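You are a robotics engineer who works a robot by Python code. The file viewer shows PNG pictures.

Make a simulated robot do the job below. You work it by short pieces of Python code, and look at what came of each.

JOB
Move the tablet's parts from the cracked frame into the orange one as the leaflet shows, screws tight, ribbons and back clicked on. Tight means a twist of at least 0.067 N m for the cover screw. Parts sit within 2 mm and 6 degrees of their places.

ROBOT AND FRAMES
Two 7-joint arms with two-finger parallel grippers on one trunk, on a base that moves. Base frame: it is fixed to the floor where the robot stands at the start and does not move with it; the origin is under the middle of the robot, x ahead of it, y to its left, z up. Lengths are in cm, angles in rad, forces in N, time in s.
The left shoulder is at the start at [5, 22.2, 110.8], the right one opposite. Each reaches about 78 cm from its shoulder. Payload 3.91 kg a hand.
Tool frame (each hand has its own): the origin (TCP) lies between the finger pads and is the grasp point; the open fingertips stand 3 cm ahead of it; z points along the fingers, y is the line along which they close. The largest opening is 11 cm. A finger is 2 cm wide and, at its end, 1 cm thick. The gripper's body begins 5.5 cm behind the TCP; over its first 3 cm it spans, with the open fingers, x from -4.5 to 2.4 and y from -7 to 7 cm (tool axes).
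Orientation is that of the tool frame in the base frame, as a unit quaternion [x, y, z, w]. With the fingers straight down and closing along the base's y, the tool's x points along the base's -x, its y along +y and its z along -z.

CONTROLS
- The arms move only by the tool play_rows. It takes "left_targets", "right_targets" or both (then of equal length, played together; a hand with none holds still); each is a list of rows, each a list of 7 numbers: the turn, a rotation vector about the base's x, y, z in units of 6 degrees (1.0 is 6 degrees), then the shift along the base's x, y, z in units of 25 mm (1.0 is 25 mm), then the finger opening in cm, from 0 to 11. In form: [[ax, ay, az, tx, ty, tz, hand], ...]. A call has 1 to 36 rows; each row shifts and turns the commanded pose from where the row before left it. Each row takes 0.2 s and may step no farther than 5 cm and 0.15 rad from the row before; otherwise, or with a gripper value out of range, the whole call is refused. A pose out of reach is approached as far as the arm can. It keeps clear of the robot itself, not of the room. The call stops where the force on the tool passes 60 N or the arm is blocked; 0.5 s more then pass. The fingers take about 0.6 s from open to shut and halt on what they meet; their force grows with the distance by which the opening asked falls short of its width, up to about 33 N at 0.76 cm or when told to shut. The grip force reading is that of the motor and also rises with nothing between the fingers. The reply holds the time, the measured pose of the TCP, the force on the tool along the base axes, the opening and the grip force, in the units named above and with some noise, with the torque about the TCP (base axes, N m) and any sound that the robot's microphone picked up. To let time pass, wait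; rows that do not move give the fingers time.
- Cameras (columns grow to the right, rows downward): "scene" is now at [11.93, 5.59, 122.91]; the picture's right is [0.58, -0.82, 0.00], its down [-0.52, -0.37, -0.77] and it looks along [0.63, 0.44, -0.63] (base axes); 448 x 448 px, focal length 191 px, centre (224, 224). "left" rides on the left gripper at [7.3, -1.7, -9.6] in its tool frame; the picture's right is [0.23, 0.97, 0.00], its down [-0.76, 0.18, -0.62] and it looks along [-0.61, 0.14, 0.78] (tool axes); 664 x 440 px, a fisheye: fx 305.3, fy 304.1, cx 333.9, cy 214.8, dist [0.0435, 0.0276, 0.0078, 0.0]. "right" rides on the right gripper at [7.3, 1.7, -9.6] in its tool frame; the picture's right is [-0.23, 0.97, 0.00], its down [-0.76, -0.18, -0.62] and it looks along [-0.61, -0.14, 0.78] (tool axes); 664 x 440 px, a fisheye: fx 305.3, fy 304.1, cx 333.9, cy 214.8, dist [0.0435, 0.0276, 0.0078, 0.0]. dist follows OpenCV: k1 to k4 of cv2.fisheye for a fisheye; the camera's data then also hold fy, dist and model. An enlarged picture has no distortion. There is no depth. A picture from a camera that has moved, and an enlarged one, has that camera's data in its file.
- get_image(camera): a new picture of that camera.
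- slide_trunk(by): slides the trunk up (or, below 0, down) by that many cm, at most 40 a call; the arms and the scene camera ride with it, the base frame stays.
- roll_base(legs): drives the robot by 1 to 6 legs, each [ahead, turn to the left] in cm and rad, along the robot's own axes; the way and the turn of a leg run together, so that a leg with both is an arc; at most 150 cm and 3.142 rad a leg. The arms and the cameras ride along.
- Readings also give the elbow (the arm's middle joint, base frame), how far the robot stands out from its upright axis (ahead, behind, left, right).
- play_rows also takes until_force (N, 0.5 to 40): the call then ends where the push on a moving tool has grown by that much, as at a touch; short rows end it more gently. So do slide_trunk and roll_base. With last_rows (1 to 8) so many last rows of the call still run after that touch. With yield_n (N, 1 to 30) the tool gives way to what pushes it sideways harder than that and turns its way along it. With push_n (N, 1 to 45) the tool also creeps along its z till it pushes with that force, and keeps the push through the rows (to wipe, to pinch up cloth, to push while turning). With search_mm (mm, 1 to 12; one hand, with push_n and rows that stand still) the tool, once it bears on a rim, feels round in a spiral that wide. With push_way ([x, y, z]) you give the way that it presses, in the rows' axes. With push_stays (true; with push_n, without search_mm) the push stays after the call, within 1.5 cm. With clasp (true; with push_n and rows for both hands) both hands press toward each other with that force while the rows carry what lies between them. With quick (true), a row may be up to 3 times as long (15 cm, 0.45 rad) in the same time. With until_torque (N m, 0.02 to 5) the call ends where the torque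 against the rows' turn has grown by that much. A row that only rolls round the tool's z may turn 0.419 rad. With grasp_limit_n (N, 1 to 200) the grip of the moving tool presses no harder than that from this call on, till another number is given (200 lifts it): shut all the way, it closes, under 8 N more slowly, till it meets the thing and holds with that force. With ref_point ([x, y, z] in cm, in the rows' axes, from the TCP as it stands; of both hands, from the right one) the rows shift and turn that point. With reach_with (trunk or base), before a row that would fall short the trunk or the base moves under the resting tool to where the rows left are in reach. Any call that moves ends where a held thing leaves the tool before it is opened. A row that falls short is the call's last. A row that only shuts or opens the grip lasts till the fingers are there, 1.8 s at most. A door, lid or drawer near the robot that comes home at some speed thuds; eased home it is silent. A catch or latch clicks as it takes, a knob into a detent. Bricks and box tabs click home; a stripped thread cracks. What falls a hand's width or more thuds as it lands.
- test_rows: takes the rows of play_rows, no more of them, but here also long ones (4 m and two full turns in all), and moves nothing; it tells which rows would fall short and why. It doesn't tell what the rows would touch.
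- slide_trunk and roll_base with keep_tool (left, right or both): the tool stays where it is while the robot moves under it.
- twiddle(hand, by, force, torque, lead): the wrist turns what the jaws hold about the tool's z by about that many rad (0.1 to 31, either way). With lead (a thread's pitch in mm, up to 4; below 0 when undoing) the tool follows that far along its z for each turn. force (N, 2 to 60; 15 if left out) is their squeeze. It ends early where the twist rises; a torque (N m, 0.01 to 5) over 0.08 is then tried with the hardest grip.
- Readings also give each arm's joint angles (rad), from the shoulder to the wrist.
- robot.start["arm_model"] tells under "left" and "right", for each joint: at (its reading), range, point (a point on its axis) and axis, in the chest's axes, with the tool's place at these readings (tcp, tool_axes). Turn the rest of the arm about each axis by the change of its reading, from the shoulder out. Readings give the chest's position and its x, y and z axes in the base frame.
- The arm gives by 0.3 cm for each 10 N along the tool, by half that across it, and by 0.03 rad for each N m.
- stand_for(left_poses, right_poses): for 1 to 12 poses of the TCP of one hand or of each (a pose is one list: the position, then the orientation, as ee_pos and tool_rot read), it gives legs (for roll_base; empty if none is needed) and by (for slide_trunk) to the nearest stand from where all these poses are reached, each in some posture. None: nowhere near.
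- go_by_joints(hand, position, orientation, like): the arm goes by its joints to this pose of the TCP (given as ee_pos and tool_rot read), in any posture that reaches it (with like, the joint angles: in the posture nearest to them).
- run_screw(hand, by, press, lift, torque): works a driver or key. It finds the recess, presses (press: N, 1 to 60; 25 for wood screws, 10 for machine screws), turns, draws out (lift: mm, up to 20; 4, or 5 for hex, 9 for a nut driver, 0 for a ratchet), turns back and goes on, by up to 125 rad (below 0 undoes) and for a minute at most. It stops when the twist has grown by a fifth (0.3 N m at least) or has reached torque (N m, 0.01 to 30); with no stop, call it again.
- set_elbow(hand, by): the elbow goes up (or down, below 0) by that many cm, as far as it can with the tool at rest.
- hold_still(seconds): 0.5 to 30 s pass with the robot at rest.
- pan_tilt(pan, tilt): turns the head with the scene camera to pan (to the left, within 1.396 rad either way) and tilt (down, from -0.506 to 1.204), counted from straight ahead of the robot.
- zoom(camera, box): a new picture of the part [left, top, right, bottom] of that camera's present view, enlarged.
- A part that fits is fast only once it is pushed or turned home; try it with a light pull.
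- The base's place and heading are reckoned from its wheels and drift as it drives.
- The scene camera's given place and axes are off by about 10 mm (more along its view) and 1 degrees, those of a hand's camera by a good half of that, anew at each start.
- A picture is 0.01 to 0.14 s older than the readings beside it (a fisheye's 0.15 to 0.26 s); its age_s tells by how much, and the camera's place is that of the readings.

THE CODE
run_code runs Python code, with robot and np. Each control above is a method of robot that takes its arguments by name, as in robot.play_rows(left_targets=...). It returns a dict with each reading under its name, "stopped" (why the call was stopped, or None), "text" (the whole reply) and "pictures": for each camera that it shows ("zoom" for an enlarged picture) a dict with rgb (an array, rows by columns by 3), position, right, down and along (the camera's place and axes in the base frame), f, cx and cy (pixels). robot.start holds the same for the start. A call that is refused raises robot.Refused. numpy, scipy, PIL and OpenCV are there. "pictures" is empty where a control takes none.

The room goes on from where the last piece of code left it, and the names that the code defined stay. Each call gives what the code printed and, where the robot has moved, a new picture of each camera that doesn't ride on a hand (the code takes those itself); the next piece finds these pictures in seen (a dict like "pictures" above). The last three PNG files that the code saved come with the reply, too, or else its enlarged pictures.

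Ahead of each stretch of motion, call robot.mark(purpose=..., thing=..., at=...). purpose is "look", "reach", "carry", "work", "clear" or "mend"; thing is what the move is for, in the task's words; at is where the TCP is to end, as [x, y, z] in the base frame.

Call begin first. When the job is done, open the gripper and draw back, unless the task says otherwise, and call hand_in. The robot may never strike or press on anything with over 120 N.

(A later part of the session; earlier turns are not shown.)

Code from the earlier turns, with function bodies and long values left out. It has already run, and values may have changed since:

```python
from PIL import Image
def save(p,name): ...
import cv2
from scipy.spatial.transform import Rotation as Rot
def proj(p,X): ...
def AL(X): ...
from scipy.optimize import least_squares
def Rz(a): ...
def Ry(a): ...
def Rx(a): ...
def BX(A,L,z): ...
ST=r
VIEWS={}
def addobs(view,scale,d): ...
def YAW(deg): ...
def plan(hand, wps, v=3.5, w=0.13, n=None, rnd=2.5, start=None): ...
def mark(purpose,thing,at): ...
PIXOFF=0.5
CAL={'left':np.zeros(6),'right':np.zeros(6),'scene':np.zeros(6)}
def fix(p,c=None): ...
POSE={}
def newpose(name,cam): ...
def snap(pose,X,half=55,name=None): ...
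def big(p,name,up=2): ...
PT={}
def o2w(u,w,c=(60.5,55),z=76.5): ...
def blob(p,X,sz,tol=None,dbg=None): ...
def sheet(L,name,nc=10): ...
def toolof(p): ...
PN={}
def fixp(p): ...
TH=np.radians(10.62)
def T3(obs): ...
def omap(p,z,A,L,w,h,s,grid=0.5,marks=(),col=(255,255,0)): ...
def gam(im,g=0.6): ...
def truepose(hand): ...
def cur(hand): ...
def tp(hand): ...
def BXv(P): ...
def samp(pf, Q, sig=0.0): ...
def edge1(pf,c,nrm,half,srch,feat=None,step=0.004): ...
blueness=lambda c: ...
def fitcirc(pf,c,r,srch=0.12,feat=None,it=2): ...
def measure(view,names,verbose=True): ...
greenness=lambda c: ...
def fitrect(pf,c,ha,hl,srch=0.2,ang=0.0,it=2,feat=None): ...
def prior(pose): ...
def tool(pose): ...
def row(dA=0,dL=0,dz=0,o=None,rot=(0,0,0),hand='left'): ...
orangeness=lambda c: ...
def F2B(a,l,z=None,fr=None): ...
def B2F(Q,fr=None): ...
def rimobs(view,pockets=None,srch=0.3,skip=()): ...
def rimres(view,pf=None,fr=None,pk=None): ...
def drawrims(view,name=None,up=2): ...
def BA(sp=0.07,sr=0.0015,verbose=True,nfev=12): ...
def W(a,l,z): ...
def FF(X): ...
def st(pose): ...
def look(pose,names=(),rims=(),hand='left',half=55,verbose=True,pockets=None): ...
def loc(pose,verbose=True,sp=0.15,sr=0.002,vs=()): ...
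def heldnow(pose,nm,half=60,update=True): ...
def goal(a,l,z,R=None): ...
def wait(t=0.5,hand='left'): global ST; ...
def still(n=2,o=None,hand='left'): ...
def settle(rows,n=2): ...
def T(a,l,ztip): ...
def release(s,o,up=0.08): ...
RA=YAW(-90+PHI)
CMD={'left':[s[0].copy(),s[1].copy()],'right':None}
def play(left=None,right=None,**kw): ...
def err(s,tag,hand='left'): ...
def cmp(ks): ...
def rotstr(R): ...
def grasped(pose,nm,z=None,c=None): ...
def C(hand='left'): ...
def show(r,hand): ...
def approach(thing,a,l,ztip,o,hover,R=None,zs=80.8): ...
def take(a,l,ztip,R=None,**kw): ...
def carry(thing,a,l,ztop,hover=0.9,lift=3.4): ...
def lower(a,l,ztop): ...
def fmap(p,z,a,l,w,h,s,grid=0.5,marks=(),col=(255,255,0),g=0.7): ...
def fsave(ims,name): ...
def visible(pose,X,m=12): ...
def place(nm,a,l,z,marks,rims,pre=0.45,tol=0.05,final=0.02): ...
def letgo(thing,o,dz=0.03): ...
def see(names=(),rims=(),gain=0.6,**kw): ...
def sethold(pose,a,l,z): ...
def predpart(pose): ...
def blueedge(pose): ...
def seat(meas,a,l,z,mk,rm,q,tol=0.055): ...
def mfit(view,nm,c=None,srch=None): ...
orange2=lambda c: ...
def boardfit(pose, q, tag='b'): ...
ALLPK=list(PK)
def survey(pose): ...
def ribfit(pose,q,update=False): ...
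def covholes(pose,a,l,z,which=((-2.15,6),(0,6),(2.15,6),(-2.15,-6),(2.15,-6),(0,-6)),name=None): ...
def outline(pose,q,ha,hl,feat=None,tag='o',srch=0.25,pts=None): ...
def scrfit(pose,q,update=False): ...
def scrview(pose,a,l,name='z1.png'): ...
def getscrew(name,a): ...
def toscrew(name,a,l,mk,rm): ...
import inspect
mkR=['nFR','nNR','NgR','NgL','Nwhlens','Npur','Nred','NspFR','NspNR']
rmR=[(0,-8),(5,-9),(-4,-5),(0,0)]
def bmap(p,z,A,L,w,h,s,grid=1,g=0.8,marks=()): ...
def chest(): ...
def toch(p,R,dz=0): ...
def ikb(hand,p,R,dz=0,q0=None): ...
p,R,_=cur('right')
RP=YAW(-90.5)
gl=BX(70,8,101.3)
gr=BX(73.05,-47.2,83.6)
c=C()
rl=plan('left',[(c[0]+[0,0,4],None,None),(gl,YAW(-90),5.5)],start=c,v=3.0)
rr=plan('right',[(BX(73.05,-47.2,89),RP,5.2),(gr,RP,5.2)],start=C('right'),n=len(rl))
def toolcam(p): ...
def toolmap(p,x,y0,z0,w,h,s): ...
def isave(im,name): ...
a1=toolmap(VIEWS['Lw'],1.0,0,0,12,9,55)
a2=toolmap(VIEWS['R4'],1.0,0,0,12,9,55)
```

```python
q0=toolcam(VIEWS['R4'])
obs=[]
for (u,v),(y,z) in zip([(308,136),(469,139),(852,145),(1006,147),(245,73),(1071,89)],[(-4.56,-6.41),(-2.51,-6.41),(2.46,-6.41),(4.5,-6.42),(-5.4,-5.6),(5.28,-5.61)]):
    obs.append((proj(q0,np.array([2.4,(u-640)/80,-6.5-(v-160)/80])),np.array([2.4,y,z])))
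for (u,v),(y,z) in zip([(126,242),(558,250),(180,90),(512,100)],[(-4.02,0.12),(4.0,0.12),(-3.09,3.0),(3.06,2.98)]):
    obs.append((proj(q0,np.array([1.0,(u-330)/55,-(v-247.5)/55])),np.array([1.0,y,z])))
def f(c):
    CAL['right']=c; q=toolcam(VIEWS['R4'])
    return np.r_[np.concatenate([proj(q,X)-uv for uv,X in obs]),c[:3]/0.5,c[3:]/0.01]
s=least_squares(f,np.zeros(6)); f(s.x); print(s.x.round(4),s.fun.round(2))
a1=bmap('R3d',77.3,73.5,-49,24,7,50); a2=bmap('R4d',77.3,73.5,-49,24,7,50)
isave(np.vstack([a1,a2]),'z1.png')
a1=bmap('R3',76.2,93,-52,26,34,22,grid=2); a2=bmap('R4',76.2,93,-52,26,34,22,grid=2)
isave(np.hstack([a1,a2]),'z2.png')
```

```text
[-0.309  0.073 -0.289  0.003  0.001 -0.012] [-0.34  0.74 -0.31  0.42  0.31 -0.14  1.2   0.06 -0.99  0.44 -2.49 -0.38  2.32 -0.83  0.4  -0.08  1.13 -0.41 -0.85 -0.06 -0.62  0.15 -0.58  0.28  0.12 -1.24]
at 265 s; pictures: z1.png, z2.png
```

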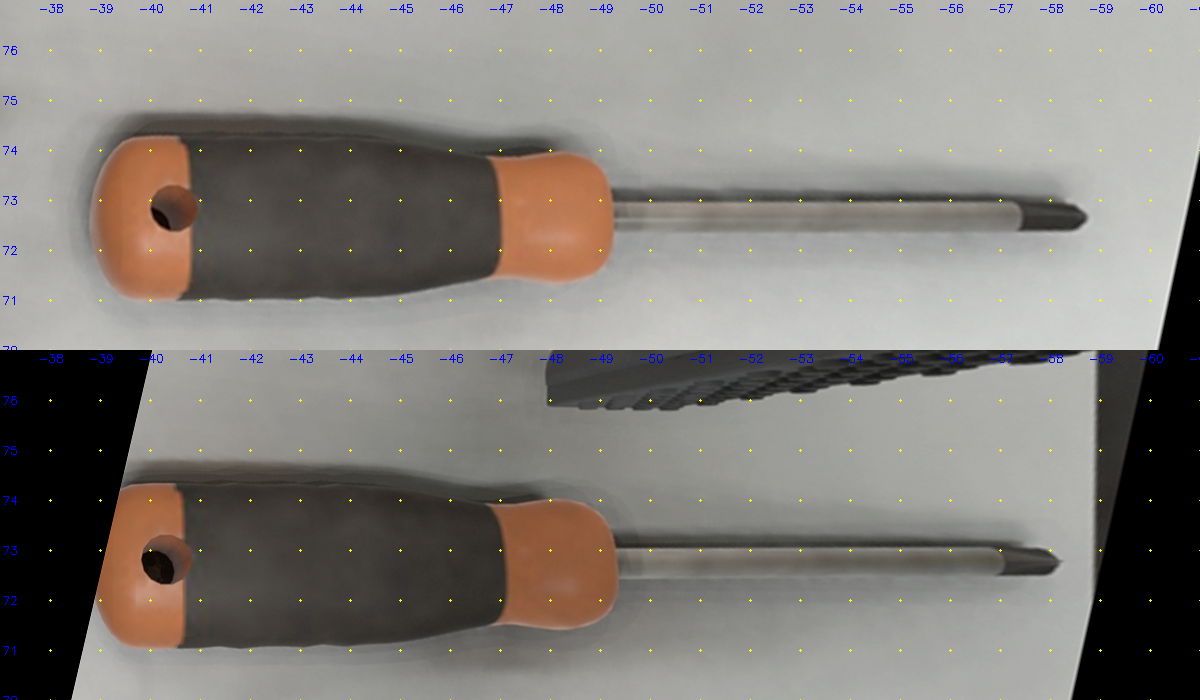

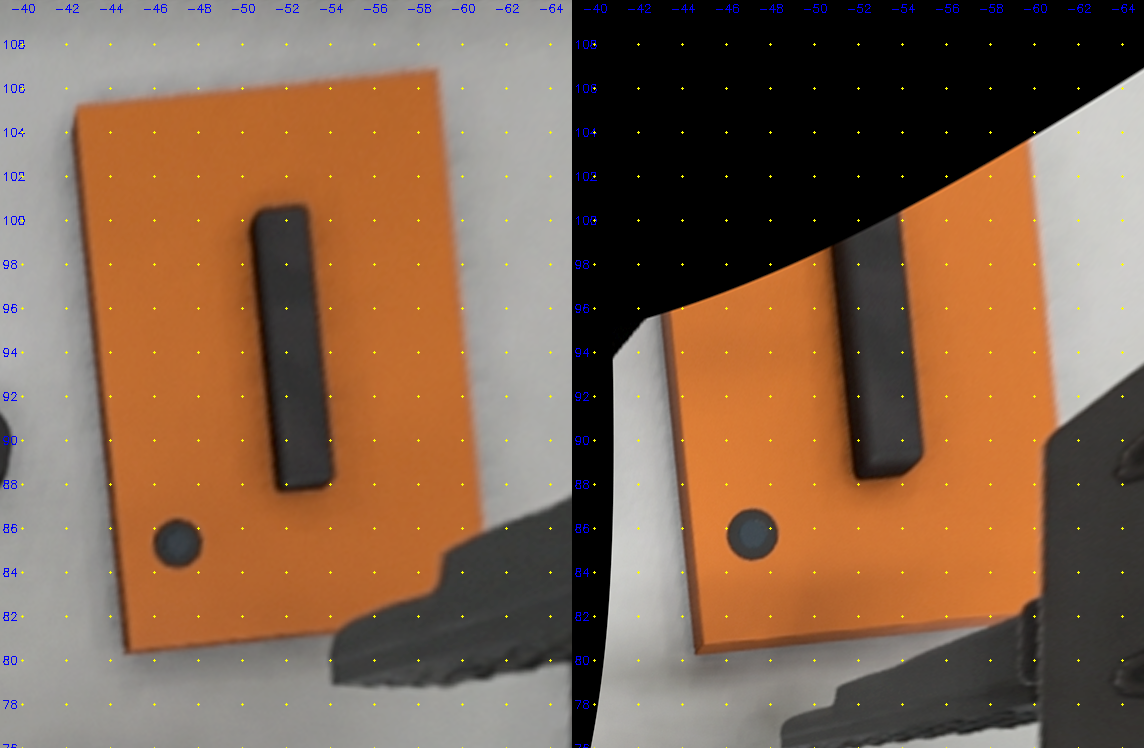

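```python
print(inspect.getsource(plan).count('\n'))
c=C('right'); g=BX(72.8,-47.25,79.42)
mark('reach','screwdriver',g)
rr=plan('right',[(g+[0,0,2.2],None,None),(g,None,None)],start=c,v=1.5,rnd=0.5)
play(right=rr+still(1,hand='right'))
play(right=[row(o=0,hand='right')]+still(2,0,hand='right'))
newpose('R5','right'); big(VIEWS['R5'],'z2.png',1.5)
print(AL(tool('R5')[0]),rotstr(tool('R5')[1]), ST['right_joint angles'])
DRV_PICK=(C('right')[0].copy(),C('right')[1].copy())
```

```text
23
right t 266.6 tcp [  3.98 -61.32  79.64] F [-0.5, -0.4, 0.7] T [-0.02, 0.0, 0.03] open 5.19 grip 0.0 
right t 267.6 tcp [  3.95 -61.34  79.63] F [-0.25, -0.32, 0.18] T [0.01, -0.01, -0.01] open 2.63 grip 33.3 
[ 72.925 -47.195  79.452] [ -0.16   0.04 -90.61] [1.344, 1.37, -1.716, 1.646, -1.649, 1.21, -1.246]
at 268 s; pictures: scene, z2.png
```

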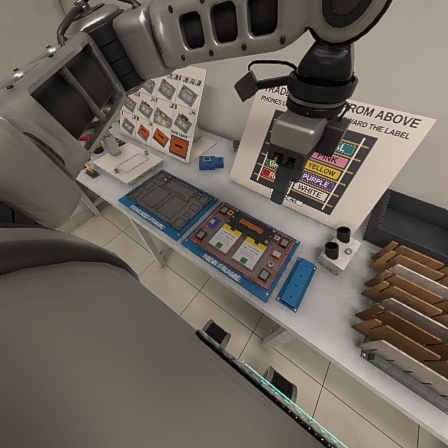

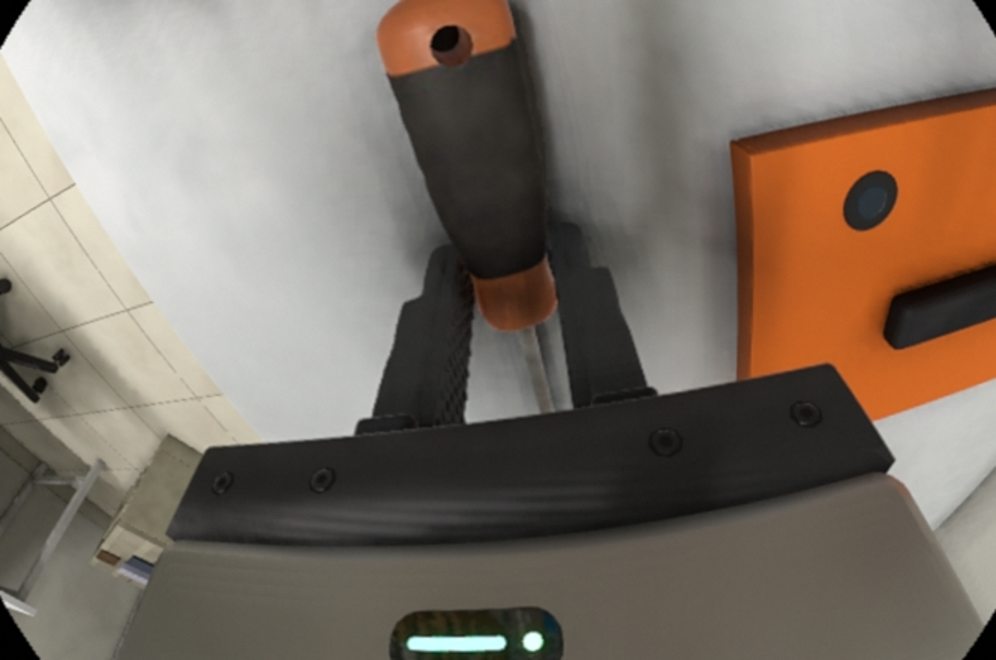

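```python
a1=bmap('R4d',77.4,73,-46,18,7,55); a2=bmap('R5',77.4,73,-46,18,7,55)
isave(np.vstack([a1,a2]),'z1.png')
def RB(rx,yaw=-90): return Rz(TH)@Rx(np.radians(rx))@Rz(-TH)@YAW(yaw)
c=C('right')
gH=BX(70,-3.5,96.0)
wps=[(c[0]+[0,0,8],None,None),(BX(72,-42,97),RB(15),None),(BX(70.5,-22,99),RB(60),None),(gH,RB(85),None)]
rr=plan('right',wps,start=c,v=3.2,w=0.12,rnd=5)
print(len(rr)); r=robot.test_rows(right_targets=rr); print(r['text'])
p=c[0].copy(); R=c[1].copy(); q=np.array(ST['right_joint angles'])
tipT=c[1].T@(BX(72.75,-59.45,76.2)-c[0]); butT=c[1].T@(BX(72.7,-38.85,77.95)-c[0])
for x in rr:
    p=p+2.5*np.array(x[3:6]); R=Rot.from_rotvec(np.radians(6)*np.array(x[:3])).as_matrix()@R
    q,e,pts=ikb('right',p,R,0,q)
    print(AL(p).round(1),'tip',AL(p+R@tipT).round(1),'butt',AL(p+R@butT).round(1),'wr',pts[5].round(0),'elb',pts[3].round(0),q.round(1))
```

```text
20
every row is in reach
[ 72.8 -47.2  81. ] tip [ 72.8 -59.4  77.7] butt [ 72.7 -38.8  79.5] wr [ 73. -47. 100.] elb [ 46. -54. 109.] [ 1.4  1.4 -1.7  1.7 -1.6  1.3 -1.3]
[ 72.8 -47.2  84. ] tip [ 72.7 -59.4  80.8] butt [ 72.7 -38.8  82.6] wr [ 73. -47. 103.] elb [ 45. -54. 110.] [ 1.4  1.4 -1.7  1.7 -1.6  1.3 -1.3]
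[ 72.7 -46.8  87. ] tip [ 72.7 -59.   83.8] butt [ 72.6 -38.4  85.6] wr [ 73. -47. 106.] elb [ 45. -54. 110.] [ 1.5  1.4 -1.6  1.7 -1.6  1.4 -1.2]
[ 72.6 -45.9  89.9] tip [ 72.6 -57.8  85.8] butt [ 72.5 -37.4  89. ] wr [ 73. -47. 109.] elb [ 45. -54. 111.] [ 1.5  1.5 -1.6  1.7 -1.5  1.5 -1.3]
[ 72.4 -44.4  92.6] tip [ 72.4 -56.1  87.7] butt [ 72.2 -35.9  92.3] wr [ 72. -47. 111.] elb [ 44. -54. 111.] [ 1.6  1.5 -1.5  1.8 -1.4  1.5 -1.3]
[ 72.1 -42.7  94.9] tip [ 72.2 -54.   89.2] butt [ 72.  -34.2  95.3] wr [ 72. -47. 113.] elb [ 44. -54. 111.] [ 1.6  1.5 -1.5  1.8 -1.3  1.6 -1.2]
[ 71.9 -40.6  96.5] tip [ 72.  -51.3  89.8] butt [ 71.7 -32.1  97.6] wr [ 72. -46. 115.] elb [ 44. -54. 111.] [ 1.6  1.5 -1.5  1.8 -1.3  1.6 -1.2]
[ 71.7 -38.   97.4] tip [ 71.8 -47.8  89.5] butt [ 71.5 -29.7  99.5] wr [ 72. -46. 115.] elb [ 44. -54. 111.] [ 1.6  1.5 -1.5  1.8 -1.1  1.5 -1.2]
[ 71.5 -35.   97.7] tip [ 71.5 -43.9  88.7] butt [ 71.3 -27.1 100.7] wr [ 71. -45. 114.] elb [ 44. -54. 111.] [ 1.6  1.5 -1.5  1.8 -1.   1.5 -1.2]
[ 71.3 -32.1  98. ] tip [ 71.3 -39.9  88. ] butt [ 71.1 -24.5 101.9] wr [ 71. -44. 113.] elb [ 44. -54. 111.] [ 1.6  1.5 -1.5  1.9 -1.   1.4 -1.2]
[ 71.  -29.2  98.3] tip [ 71.1 -35.7  87.5] butt [ 70.9 -22.1 103.1] wr [ 71. -42. 112.] elb [ 45. -54. 111.] [ 1.5  1.5 -1.5  1.9 -0.9  1.3 -1.2]
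[ 70.8 -26.2  98.6] tip [ 70.9 -31.5  87.1] butt [ 70.6 -19.7 104.1] wr [ 71. -41. 111.] elb [ 45. -54. 111.] [ 1.5  1.4 -1.5  2.  -0.8  1.2 -1.2]
[ 70.6 -23.2  98.7] tip [ 70.7 -27.1  86.7] butt [ 70.5 -17.4 105. ] wr [ 71. -39. 109.] elb [ 46. -54. 110.] [ 1.5  1.4 -1.5  2.  -0.7  1.1 -1.3]
[ 70.5 -20.2  98.6] tip [ 70.5 -23.   86.3] butt [ 70.3 -15.  105.3] wr [ 70. -37. 107.] elb [ 47. -53. 110.] [ 1.4  1.4 -1.5  2.  -0.6  0.9 -1.3]
[ 70.4 -17.2  98.2] tip [ 70.4 -19.1  85.8] butt [ 70.2 -12.5 105.3] wr [ 70. -35. 106.] elb [ 48. -53. 109.] [ 1.4  1.3 -1.5  2.1 -0.6  0.8 -1.3]
[ 70.3 -14.2  97.7] tip [ 70.3 -15.2  85.2] butt [ 70.1 -10.  105.2] wr [ 70. -32. 104.] elb [ 50. -52. 108.] [ 1.3  1.3 -1.5  2.1 -0.5  0.7 -1.4]
[ 70.2 -11.1  97.2] tip [ 70.3 -11.2  84.6] butt [ 70.   -7.5 104.9] wr [ 70. -29. 102.] elb [ 52. -51. 107.] [ 1.2  1.2 -1.5  2.1 -0.5  0.6 -1.4]
[70.1 -8.1 96.7] tip [70.2 -7.3 84.1] butt [ 70.   -5.  104.7] wr [ 70. -27. 100.] elb [ 53. -50. 105.] [ 1.2  1.1 -1.5  2.1 -0.4  0.6 -1.5]
[70.  -5.  96.2] tip [70.1 -3.3 83.7] butt [ 69.9  -2.5 104.4] wr [ 70. -24.  99.] elb [ 55. -48. 103.] [ 1.1  1.  -1.4  2.  -0.4  0.5 -1.6]
[70.  -3.5 96. ] tip [70.1 -1.4 83.6] butt [ 69.8  -1.3 104.2] wr [ 70. -22.  98.] elb [ 56. -47. 101.] [ 1.   0.9 -1.4  2.  -0.4  0.5 -1.6]
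at 268 s; pictures: scene, z1.png
```

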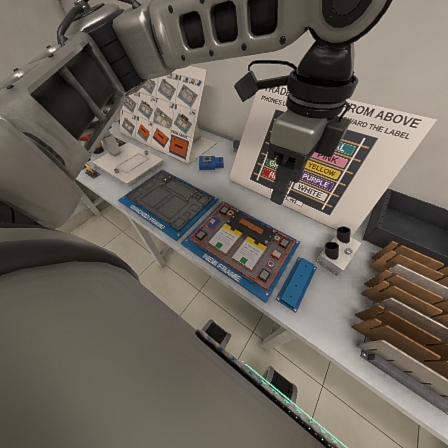

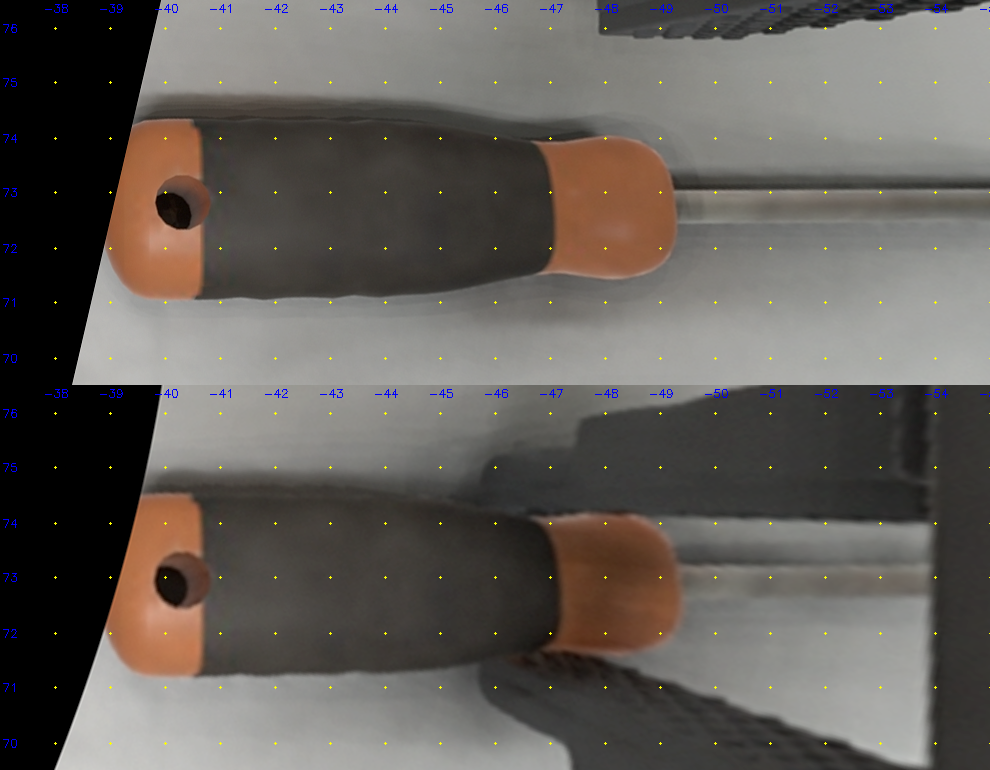

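```python
newpose('Sx','scene'); snap('Sx',BX(70,-20,81),70,'Sxd')
newpose('Lw2','left'); snap('Lw2',BX(70,-18,81),90,'Lw2d')
ims=[]
for z in (82,84,86):
    ims.append(np.vstack([bmap('Sxd',z,71,-20,18,22,22,grid=2),bmap('Lw2d',z,71,-20,18,22,22,grid=2)]))
isave(np.hstack(ims),'z1.png'); big(VIEWS['Sxd'],'z2.png',1.5); big(VIEWS['Lw2d'],'z3.png',1)
```

```text
at 268 s; pictures: z1.png, z2.png, z3.png
```

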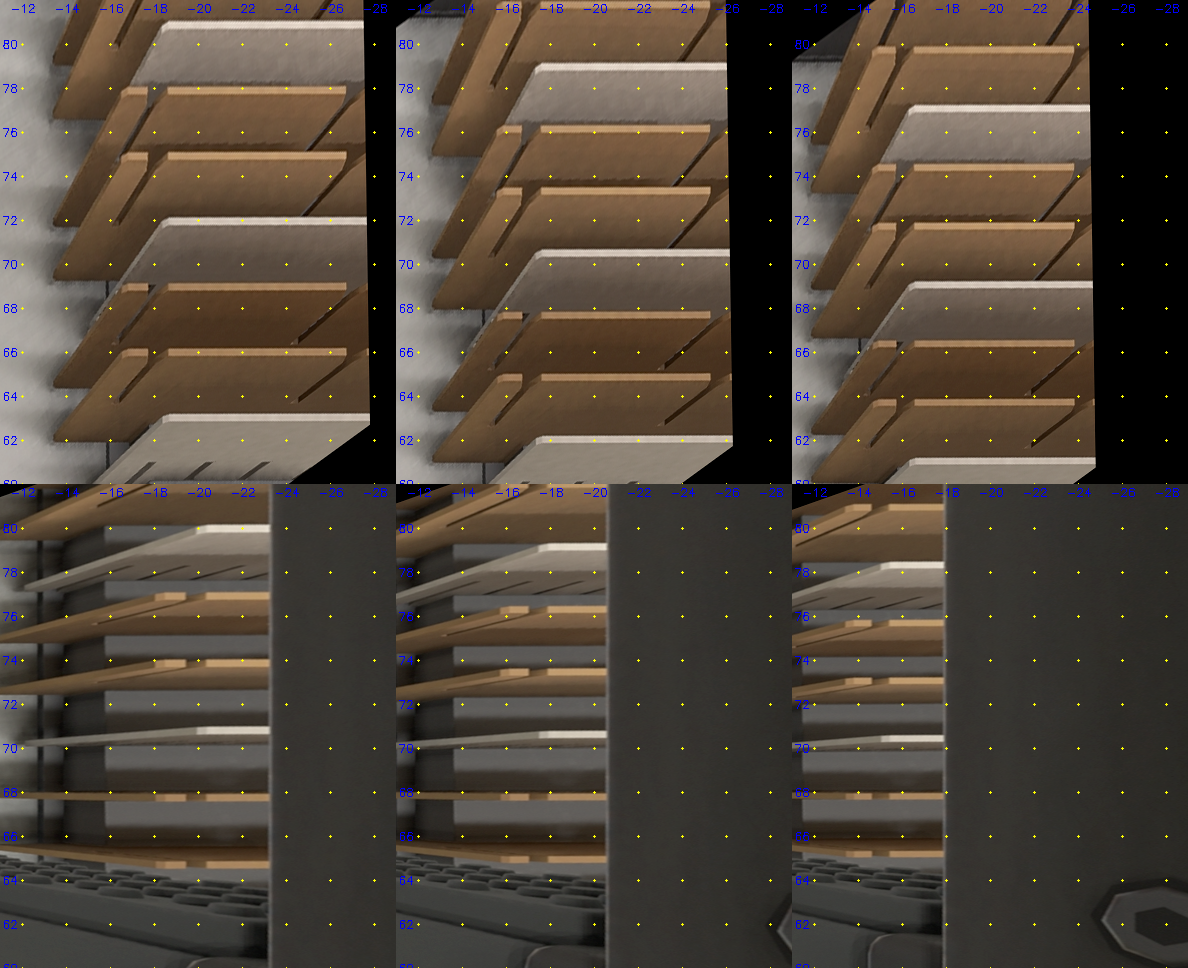

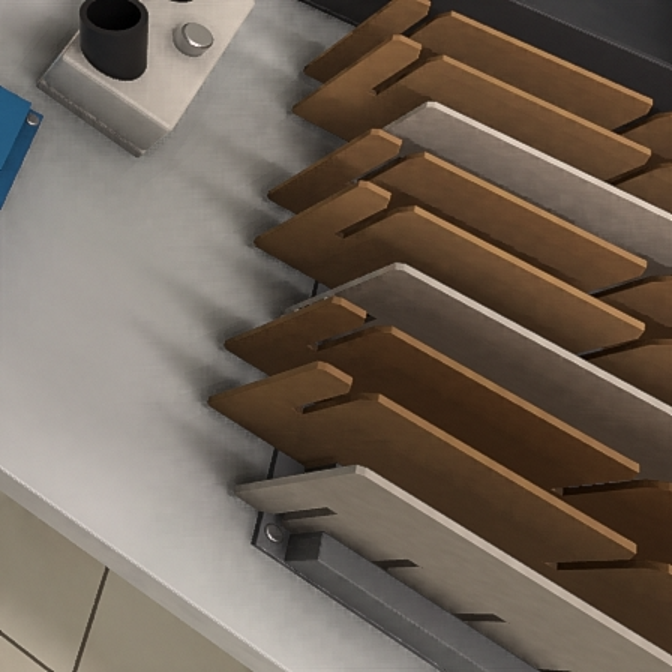

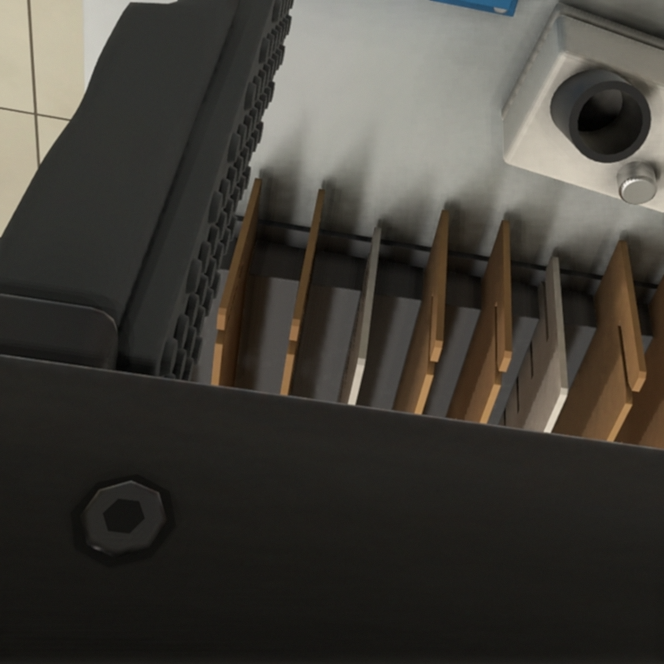

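```python
c=C('right')
gH=BX(70,-3.0,96.0)
wps=[(c[0]+[0,0,8],None,None),(BX(72,-42,99),RB(15),None),(BX(70.5,-19,101.5),RB(62),None),(gH,RB(85),None)]
rr=plan('right',wps,start=c,v=3.4,w=0.12,rnd=5)
print(len(rr),robot.test_rows(right_targets=rr)['text'])
mark('carry','screwdriver',gH)
play(right=settle(rr,3))
newpose('R6','right'); newpose('Lh','left'); newpose('Sx','scene')
big(VIEWS['Lh'],'z1.png',1.5); big(snap('Sx',BX(70,1,95),60,'Sxd'),'z2.png',1.6); big(VIEWS['R6'],'z3.png',1.2)
print(AL(tool('R6')[0]),AL(tool('R6')[1][:,2]),AL(tool('R6')[1][:,1]))
```

```text
20 every row is in reach
right t 272.3 tcp [  1.43 -17.13  96.  ] F [0.34, 0.19, -0.74] T [0.0, 0.0, 0.02] open 2.63 grip 33.1 
[70.309 -2.881 96.15 ] [-0.003  0.996 -0.084] [ 1.     0.003 -0.003]
at 272 s; pictures: scene, z1.png, z2.png, z3.png
```

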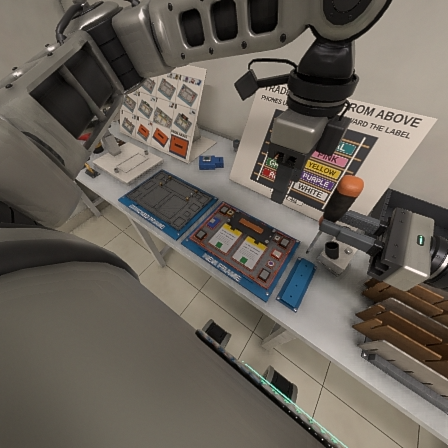

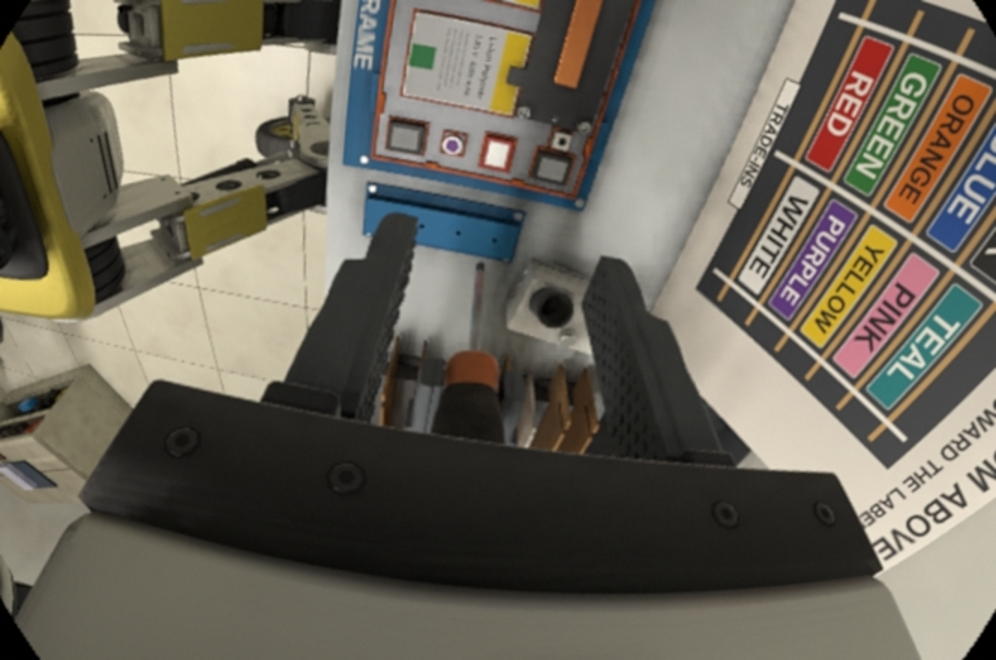

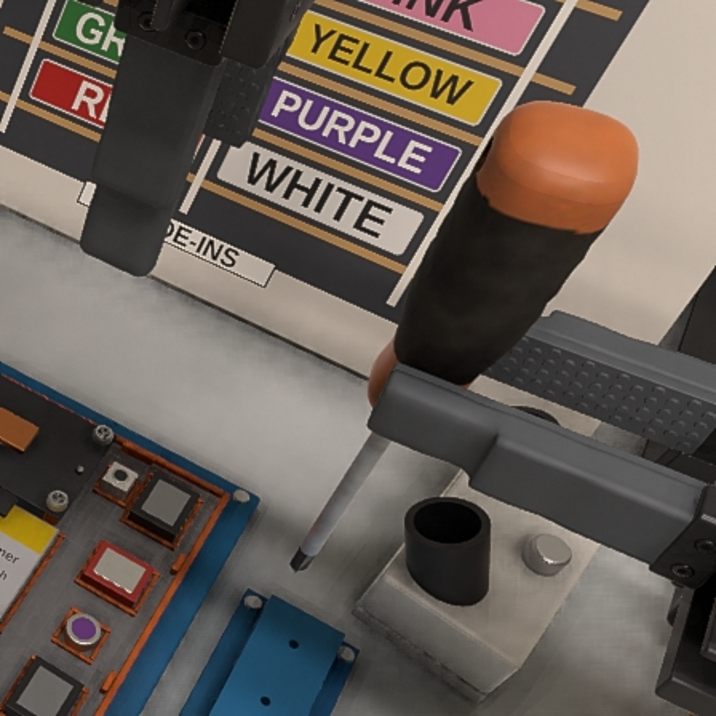

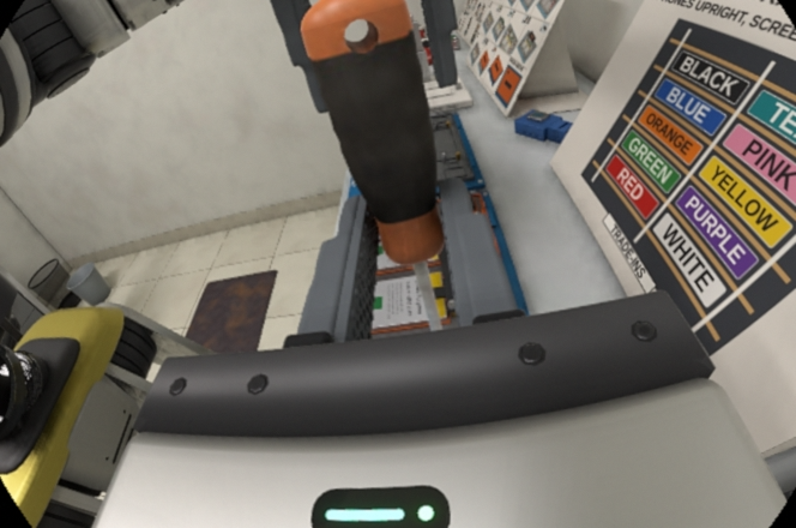

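```python
pose,s=see(['nFR','nNR','NgR','NgL','Nwhlens','Npur','Nred','NspFR','NspNR'],[(0,-8),(5,-9),(-4,-5)],pockets=ALLPK,contact=True)
snap(pose,BX(70.3,-0.9,89),70,'Lhd')
def vmap(p,axis,val,h0,z0,w,h,s,grid=1,g=0.7):
    # axis 'A': plane A=val, picture right = -L ; axis 'L': plane L=val, picture right = +A
    if isinstance(p,str): p=VIEWS[p]
    q=fixp(p); W_,H=int(w*s),int(h*s)
    uu,vv=np.meshgrid((np.arange(W_)-W_/2)/s,(np.arange(H)-H/2)/s)
    sg=-1 if axis=='A' else 1
    hh=h0+sg*uu; zz=z0-vv
    A_,L_=(np.full_like(hh,val),hh) if axis=='A' else (hh,np.full_like(hh,val))
    X=np.moveaxis(BX(A_,L_,zz),0,-1); m=proj(q,X).astype(np.float32)
    im=gam(cv2.remap(np.asarray(p['rgb']).astype(np.uint8),m[...,0]-PIXOFF,m[...,1]-PIXOFF,cv2.INTER_CUBIC),g).copy()
    for y in np.arange(np.ceil((h0-w/2)/grid)*grid,h0+w/2,grid):
        u=int(round(W_/2+sg*(y-h0)*s)); cv2.putText(im,'%g'%round(y,2),(u-8,12),0,0.38,(0,0,255),1)
        for z in np.arange(np.ceil((z0-h/2)/grid)*grid,z0+h/2,grid): cv2.circle(im,(u,int(round(H/2-(z-z0)*s))),1,(255,255,0),-1)
    for z in np.arange(np.ceil((z0-h/2)/grid)*grid,z0+h/2,grid): cv2.putText(im,'%g'%round(z,2),(2,int(H/2-(z-z0)*s)+4),0,0.38,(0,0,255),1)
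    return im
snap('Sx',BX(70,-0.9,95),50,'Sxd')
# check the scene camera against known marks
snap('Sx',W(0,-9,77),37,'Sxm')
fsave([fmap('Sxm',PT['nFR'][2],0,-11,8,20,40,grid=1,marks=[(*FF(PT[k])[:2],0.3) for k in('nFR','nNR')])],'z2.png')
isave(np.hstack([vmap('Sxd','A',70.3,-0.9,94.5,8,24,42),vmap('Lhd','L',-0.8,70.3,94.5,8,24,42),vmap('R6','L',-0.8,70.3,94.5,8,24,42)]),'z1.png')
print(PN.get('Sx'),CAL['scene'])
```

```text
L142 marks 8 rim 81 tip [ 0.94 -6.57 98.2 ] rot [ -0.22   0.1  -90.08] vs cmd [-0.19 -0.27 -0.1 ] vs read [-0.15 -0.01 -0.15]
None [ 0.398  0.196 -0.502 -0.007  0.004  0.012]
at 272 s; pictures: z2.png, z1.png
```

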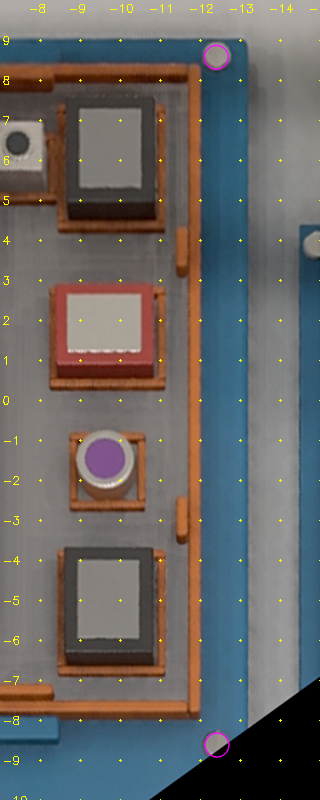

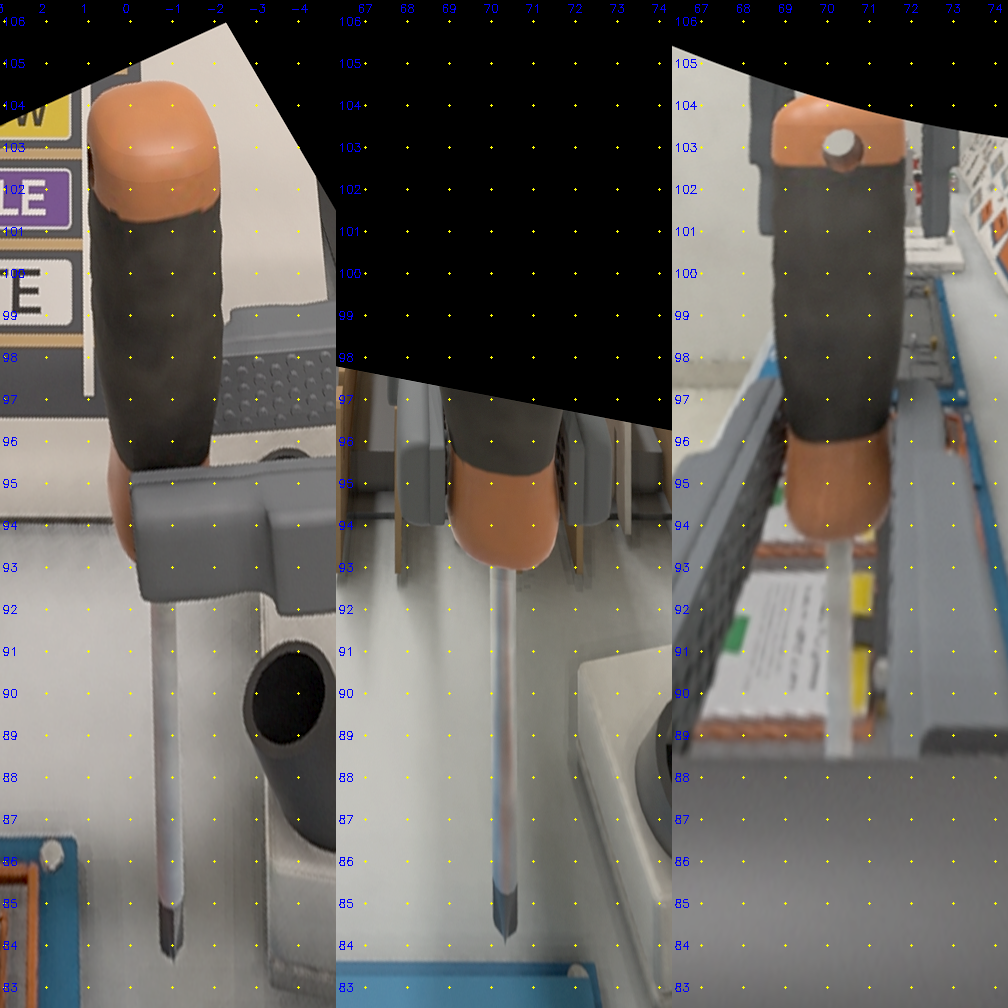

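```python
e=s[0]-CMD['left'][0]; CMD['left'][0]=CMD['left'][0]+0.5*e
c=C(); gT=BX(70.29,-0.60,101.55); RT=RB(-1.3,-89.9)
rl=plan('left',[(gT+BX(0,4,0),RT,None),(gT,RT,None)],start=c,v=2.0,rnd=1)
print(robot.test_rows(left_targets=rl)['text'])
mark('reach','screwdriver',gT)
play(settle(rl,3))
pose,s=see(['nFR','nNR','NgR','Nwhlens','Npur','Nred','NspFR','NspNR'],[(0,-9),(5,-9),(-4,-9)],pockets=ALLPK,contact=True)
print(AL(s[0]),AL(s[1][:,2]))
snap(pose,BX(70.3,-0.9,89),70,'Lhd'); newpose('Sx','scene'); snap('Sx',BX(70,-0.9,96),50,'Sxd'); newpose('R7','right')
isave(np.hstack([vmap('Sxd','A',70.3,-0.9,94.5,8,24,42),vmap('Sxd','A',66.4,-0.9,94.5,8,24,42),vmap('Lhd','L',-0.8,70.3,94.5,8,24,42),vmap('R7','L',-0.8,70.3,94.5,8,24,42)]),'z1.png')
big(VIEWS[pose],'z2.png',1.4)
```

```text
every row is in reach
left t 274.2 tcp [  1.54 -15.01 101.76] F [0.04, -0.05, 0.28] T [0.03, 0.04, -0.01] open 5.51 grip 0.0 
  L143 marks 6 rim 56 tip [  1.51 -15.02  98.58] rot [ -0.96   0.17 -89.55] vs cmd [ 0.11 -0.08  0.03] vs read [ 0.01 -0.05 -0.1 ]
[ 70.402  -0.679 101.578] [-0.003 -0.017 -1.   ]
at 274 s; pictures: scene, z1.png, z2.png
```

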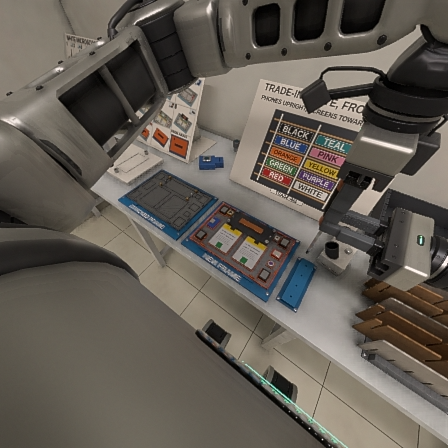

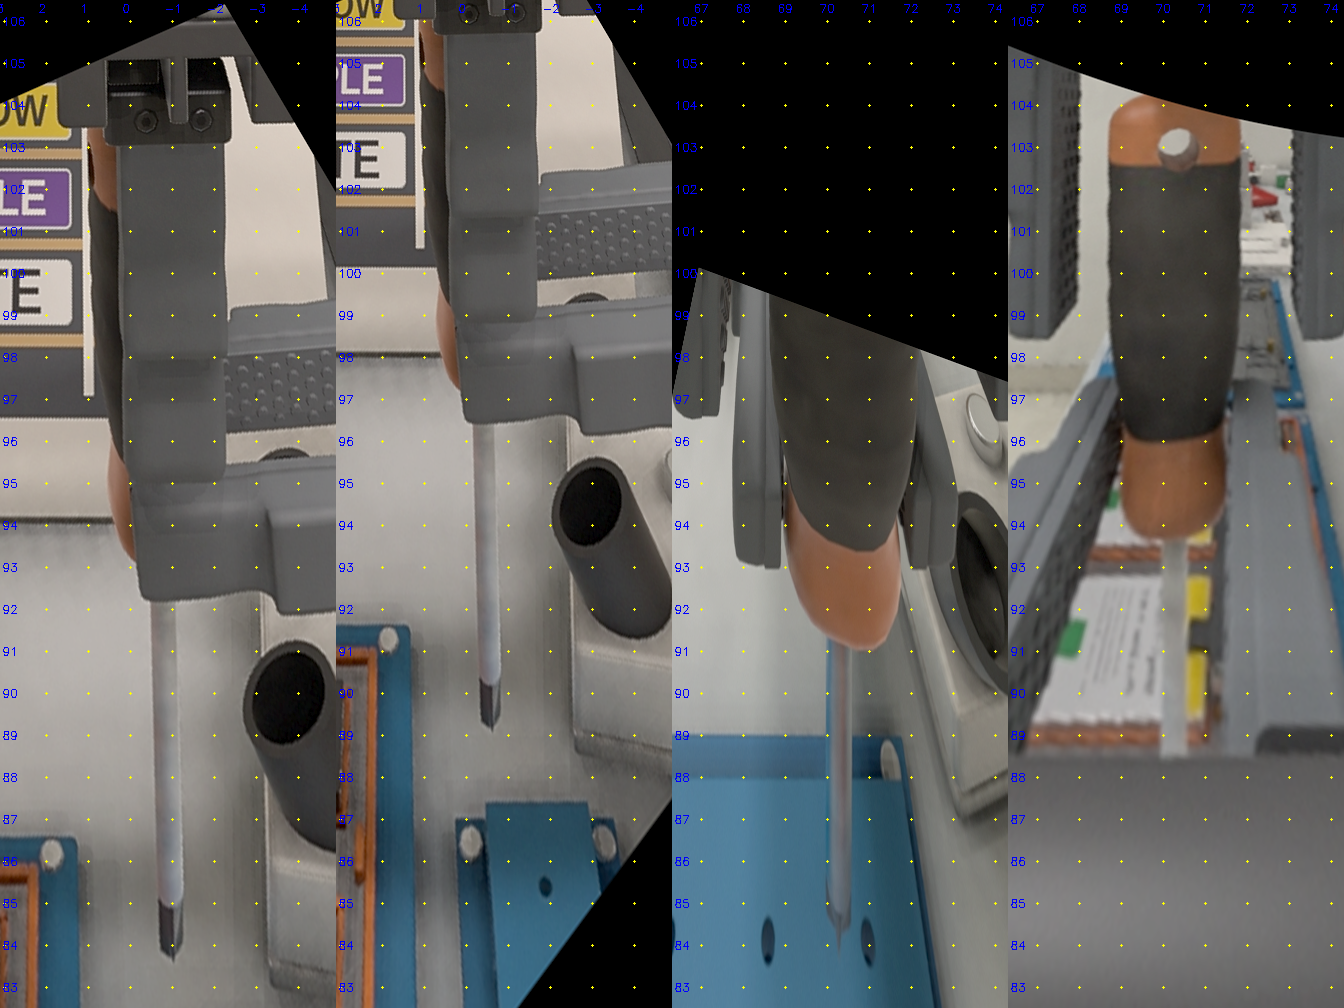

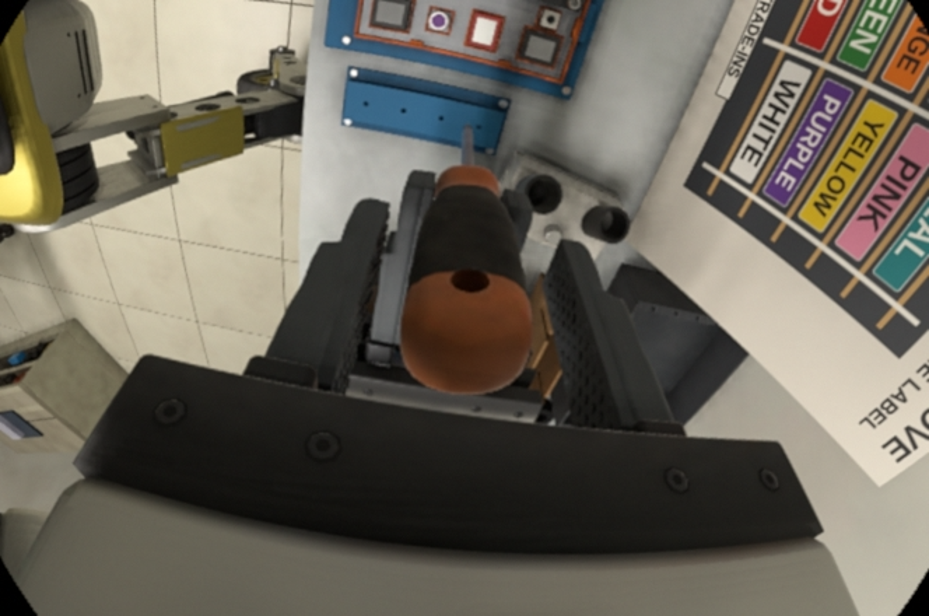

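```python
CMD['left'][0]=s[0].copy()
play([row(dA=-0.07,dL=0.04,o=0)]+still(3,0),grasp_limit_n=200)
print('right F',ST['right_wrist_force'],ST['right_torque'])
HO={'L':(C()[0].copy(),C()[1].copy()),'R':(C('right')[0].copy(),C('right')[1].copy())}
newpose('Lg','left'); newpose('R8','right'); HO['Lm']=tool('Lg'); HO['Rm']=tool('R8')
big(VIEWS['Lg'],'z2.png',1.4)
```

```text
left t 275.4 tcp [  1.46 -14.9  101.61] F [-1.39, -2.12, 0.24] T [0.0, 0.02, 0.05] open 3.25 grip 33.0 
right F [1.6, 2.3, -1.1] [-0.14, 0.08, -0.06]
at 275 s; pictures: scene, z2.png
```

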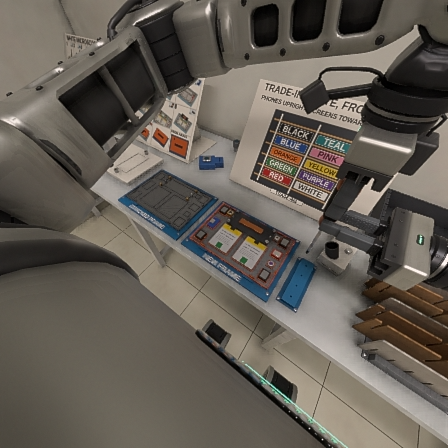

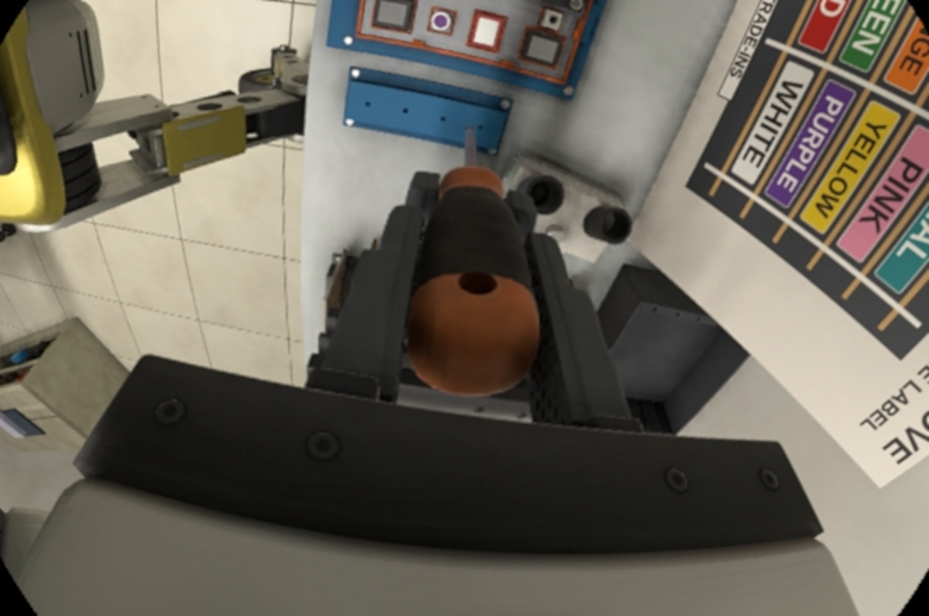

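```python
mark('clear','screwdriver',C('right')[0])
play(right=[row(o=5.2,hand='right')]+still(1,5.2,hand='right'))
TIP=np.array([0.0,0.0,17.85])
c=C(); g=W(6.6,-6,80.0)-RA@TIP
mark('carry','screwdriver',g)
rl=plan('left',[(c[0]+BX(1.0,5,-0.5),None,None),(g+[0,0,1.5],RA,None),(g,RA,None)],start=c,v=2.2,rnd=1.5)
play(settle(rl,3))
pose,s=see(mkR,rmR,pockets=ALLPK,contact=True)
print(FF(s[0]+s[1]@TIP))
snap(pose,W(6.6,-6,79.3),55,'Lt'); newpose('Sx','scene'); snap('Sx',W(6.6,-6,80),37,'St'); newpose('Rt','right'); snap('Rt',W(6.6,-6,79.3),55,'Rtz')
big(VIEWS['Lt'],'z1.png',1.2); big(VIEWS['St'],'z2.png',1.5); big(VIEWS['Rtz'],'z3.png',1)
```

```text
right t 276.2 tcp [  1.45 -17.18  96.15] F [0.49, 0.53, 0.09] T [-0.03, -0.01, 0.02] open 5.21 grip 0.1 
left t 278.5 tcp [ 6.7  -6.05 97.91] F [-0.04, -0.16, 0.1] T [0.0, 0.02, 0.02] open 3.25 grip 32.8 
  L144 marks 8 rim 86 tip [ 6.6  -5.99 94.83] rot [ -0.13  -0.01 -89.66] vs cmd [-0.    0.01 -0.02] vs read [-0.01 -0.03 -0.13]
[ 6.601 -6.026 79.984]
at 279 s; pictures: scene, z1.png, z2.png, z3.png
```

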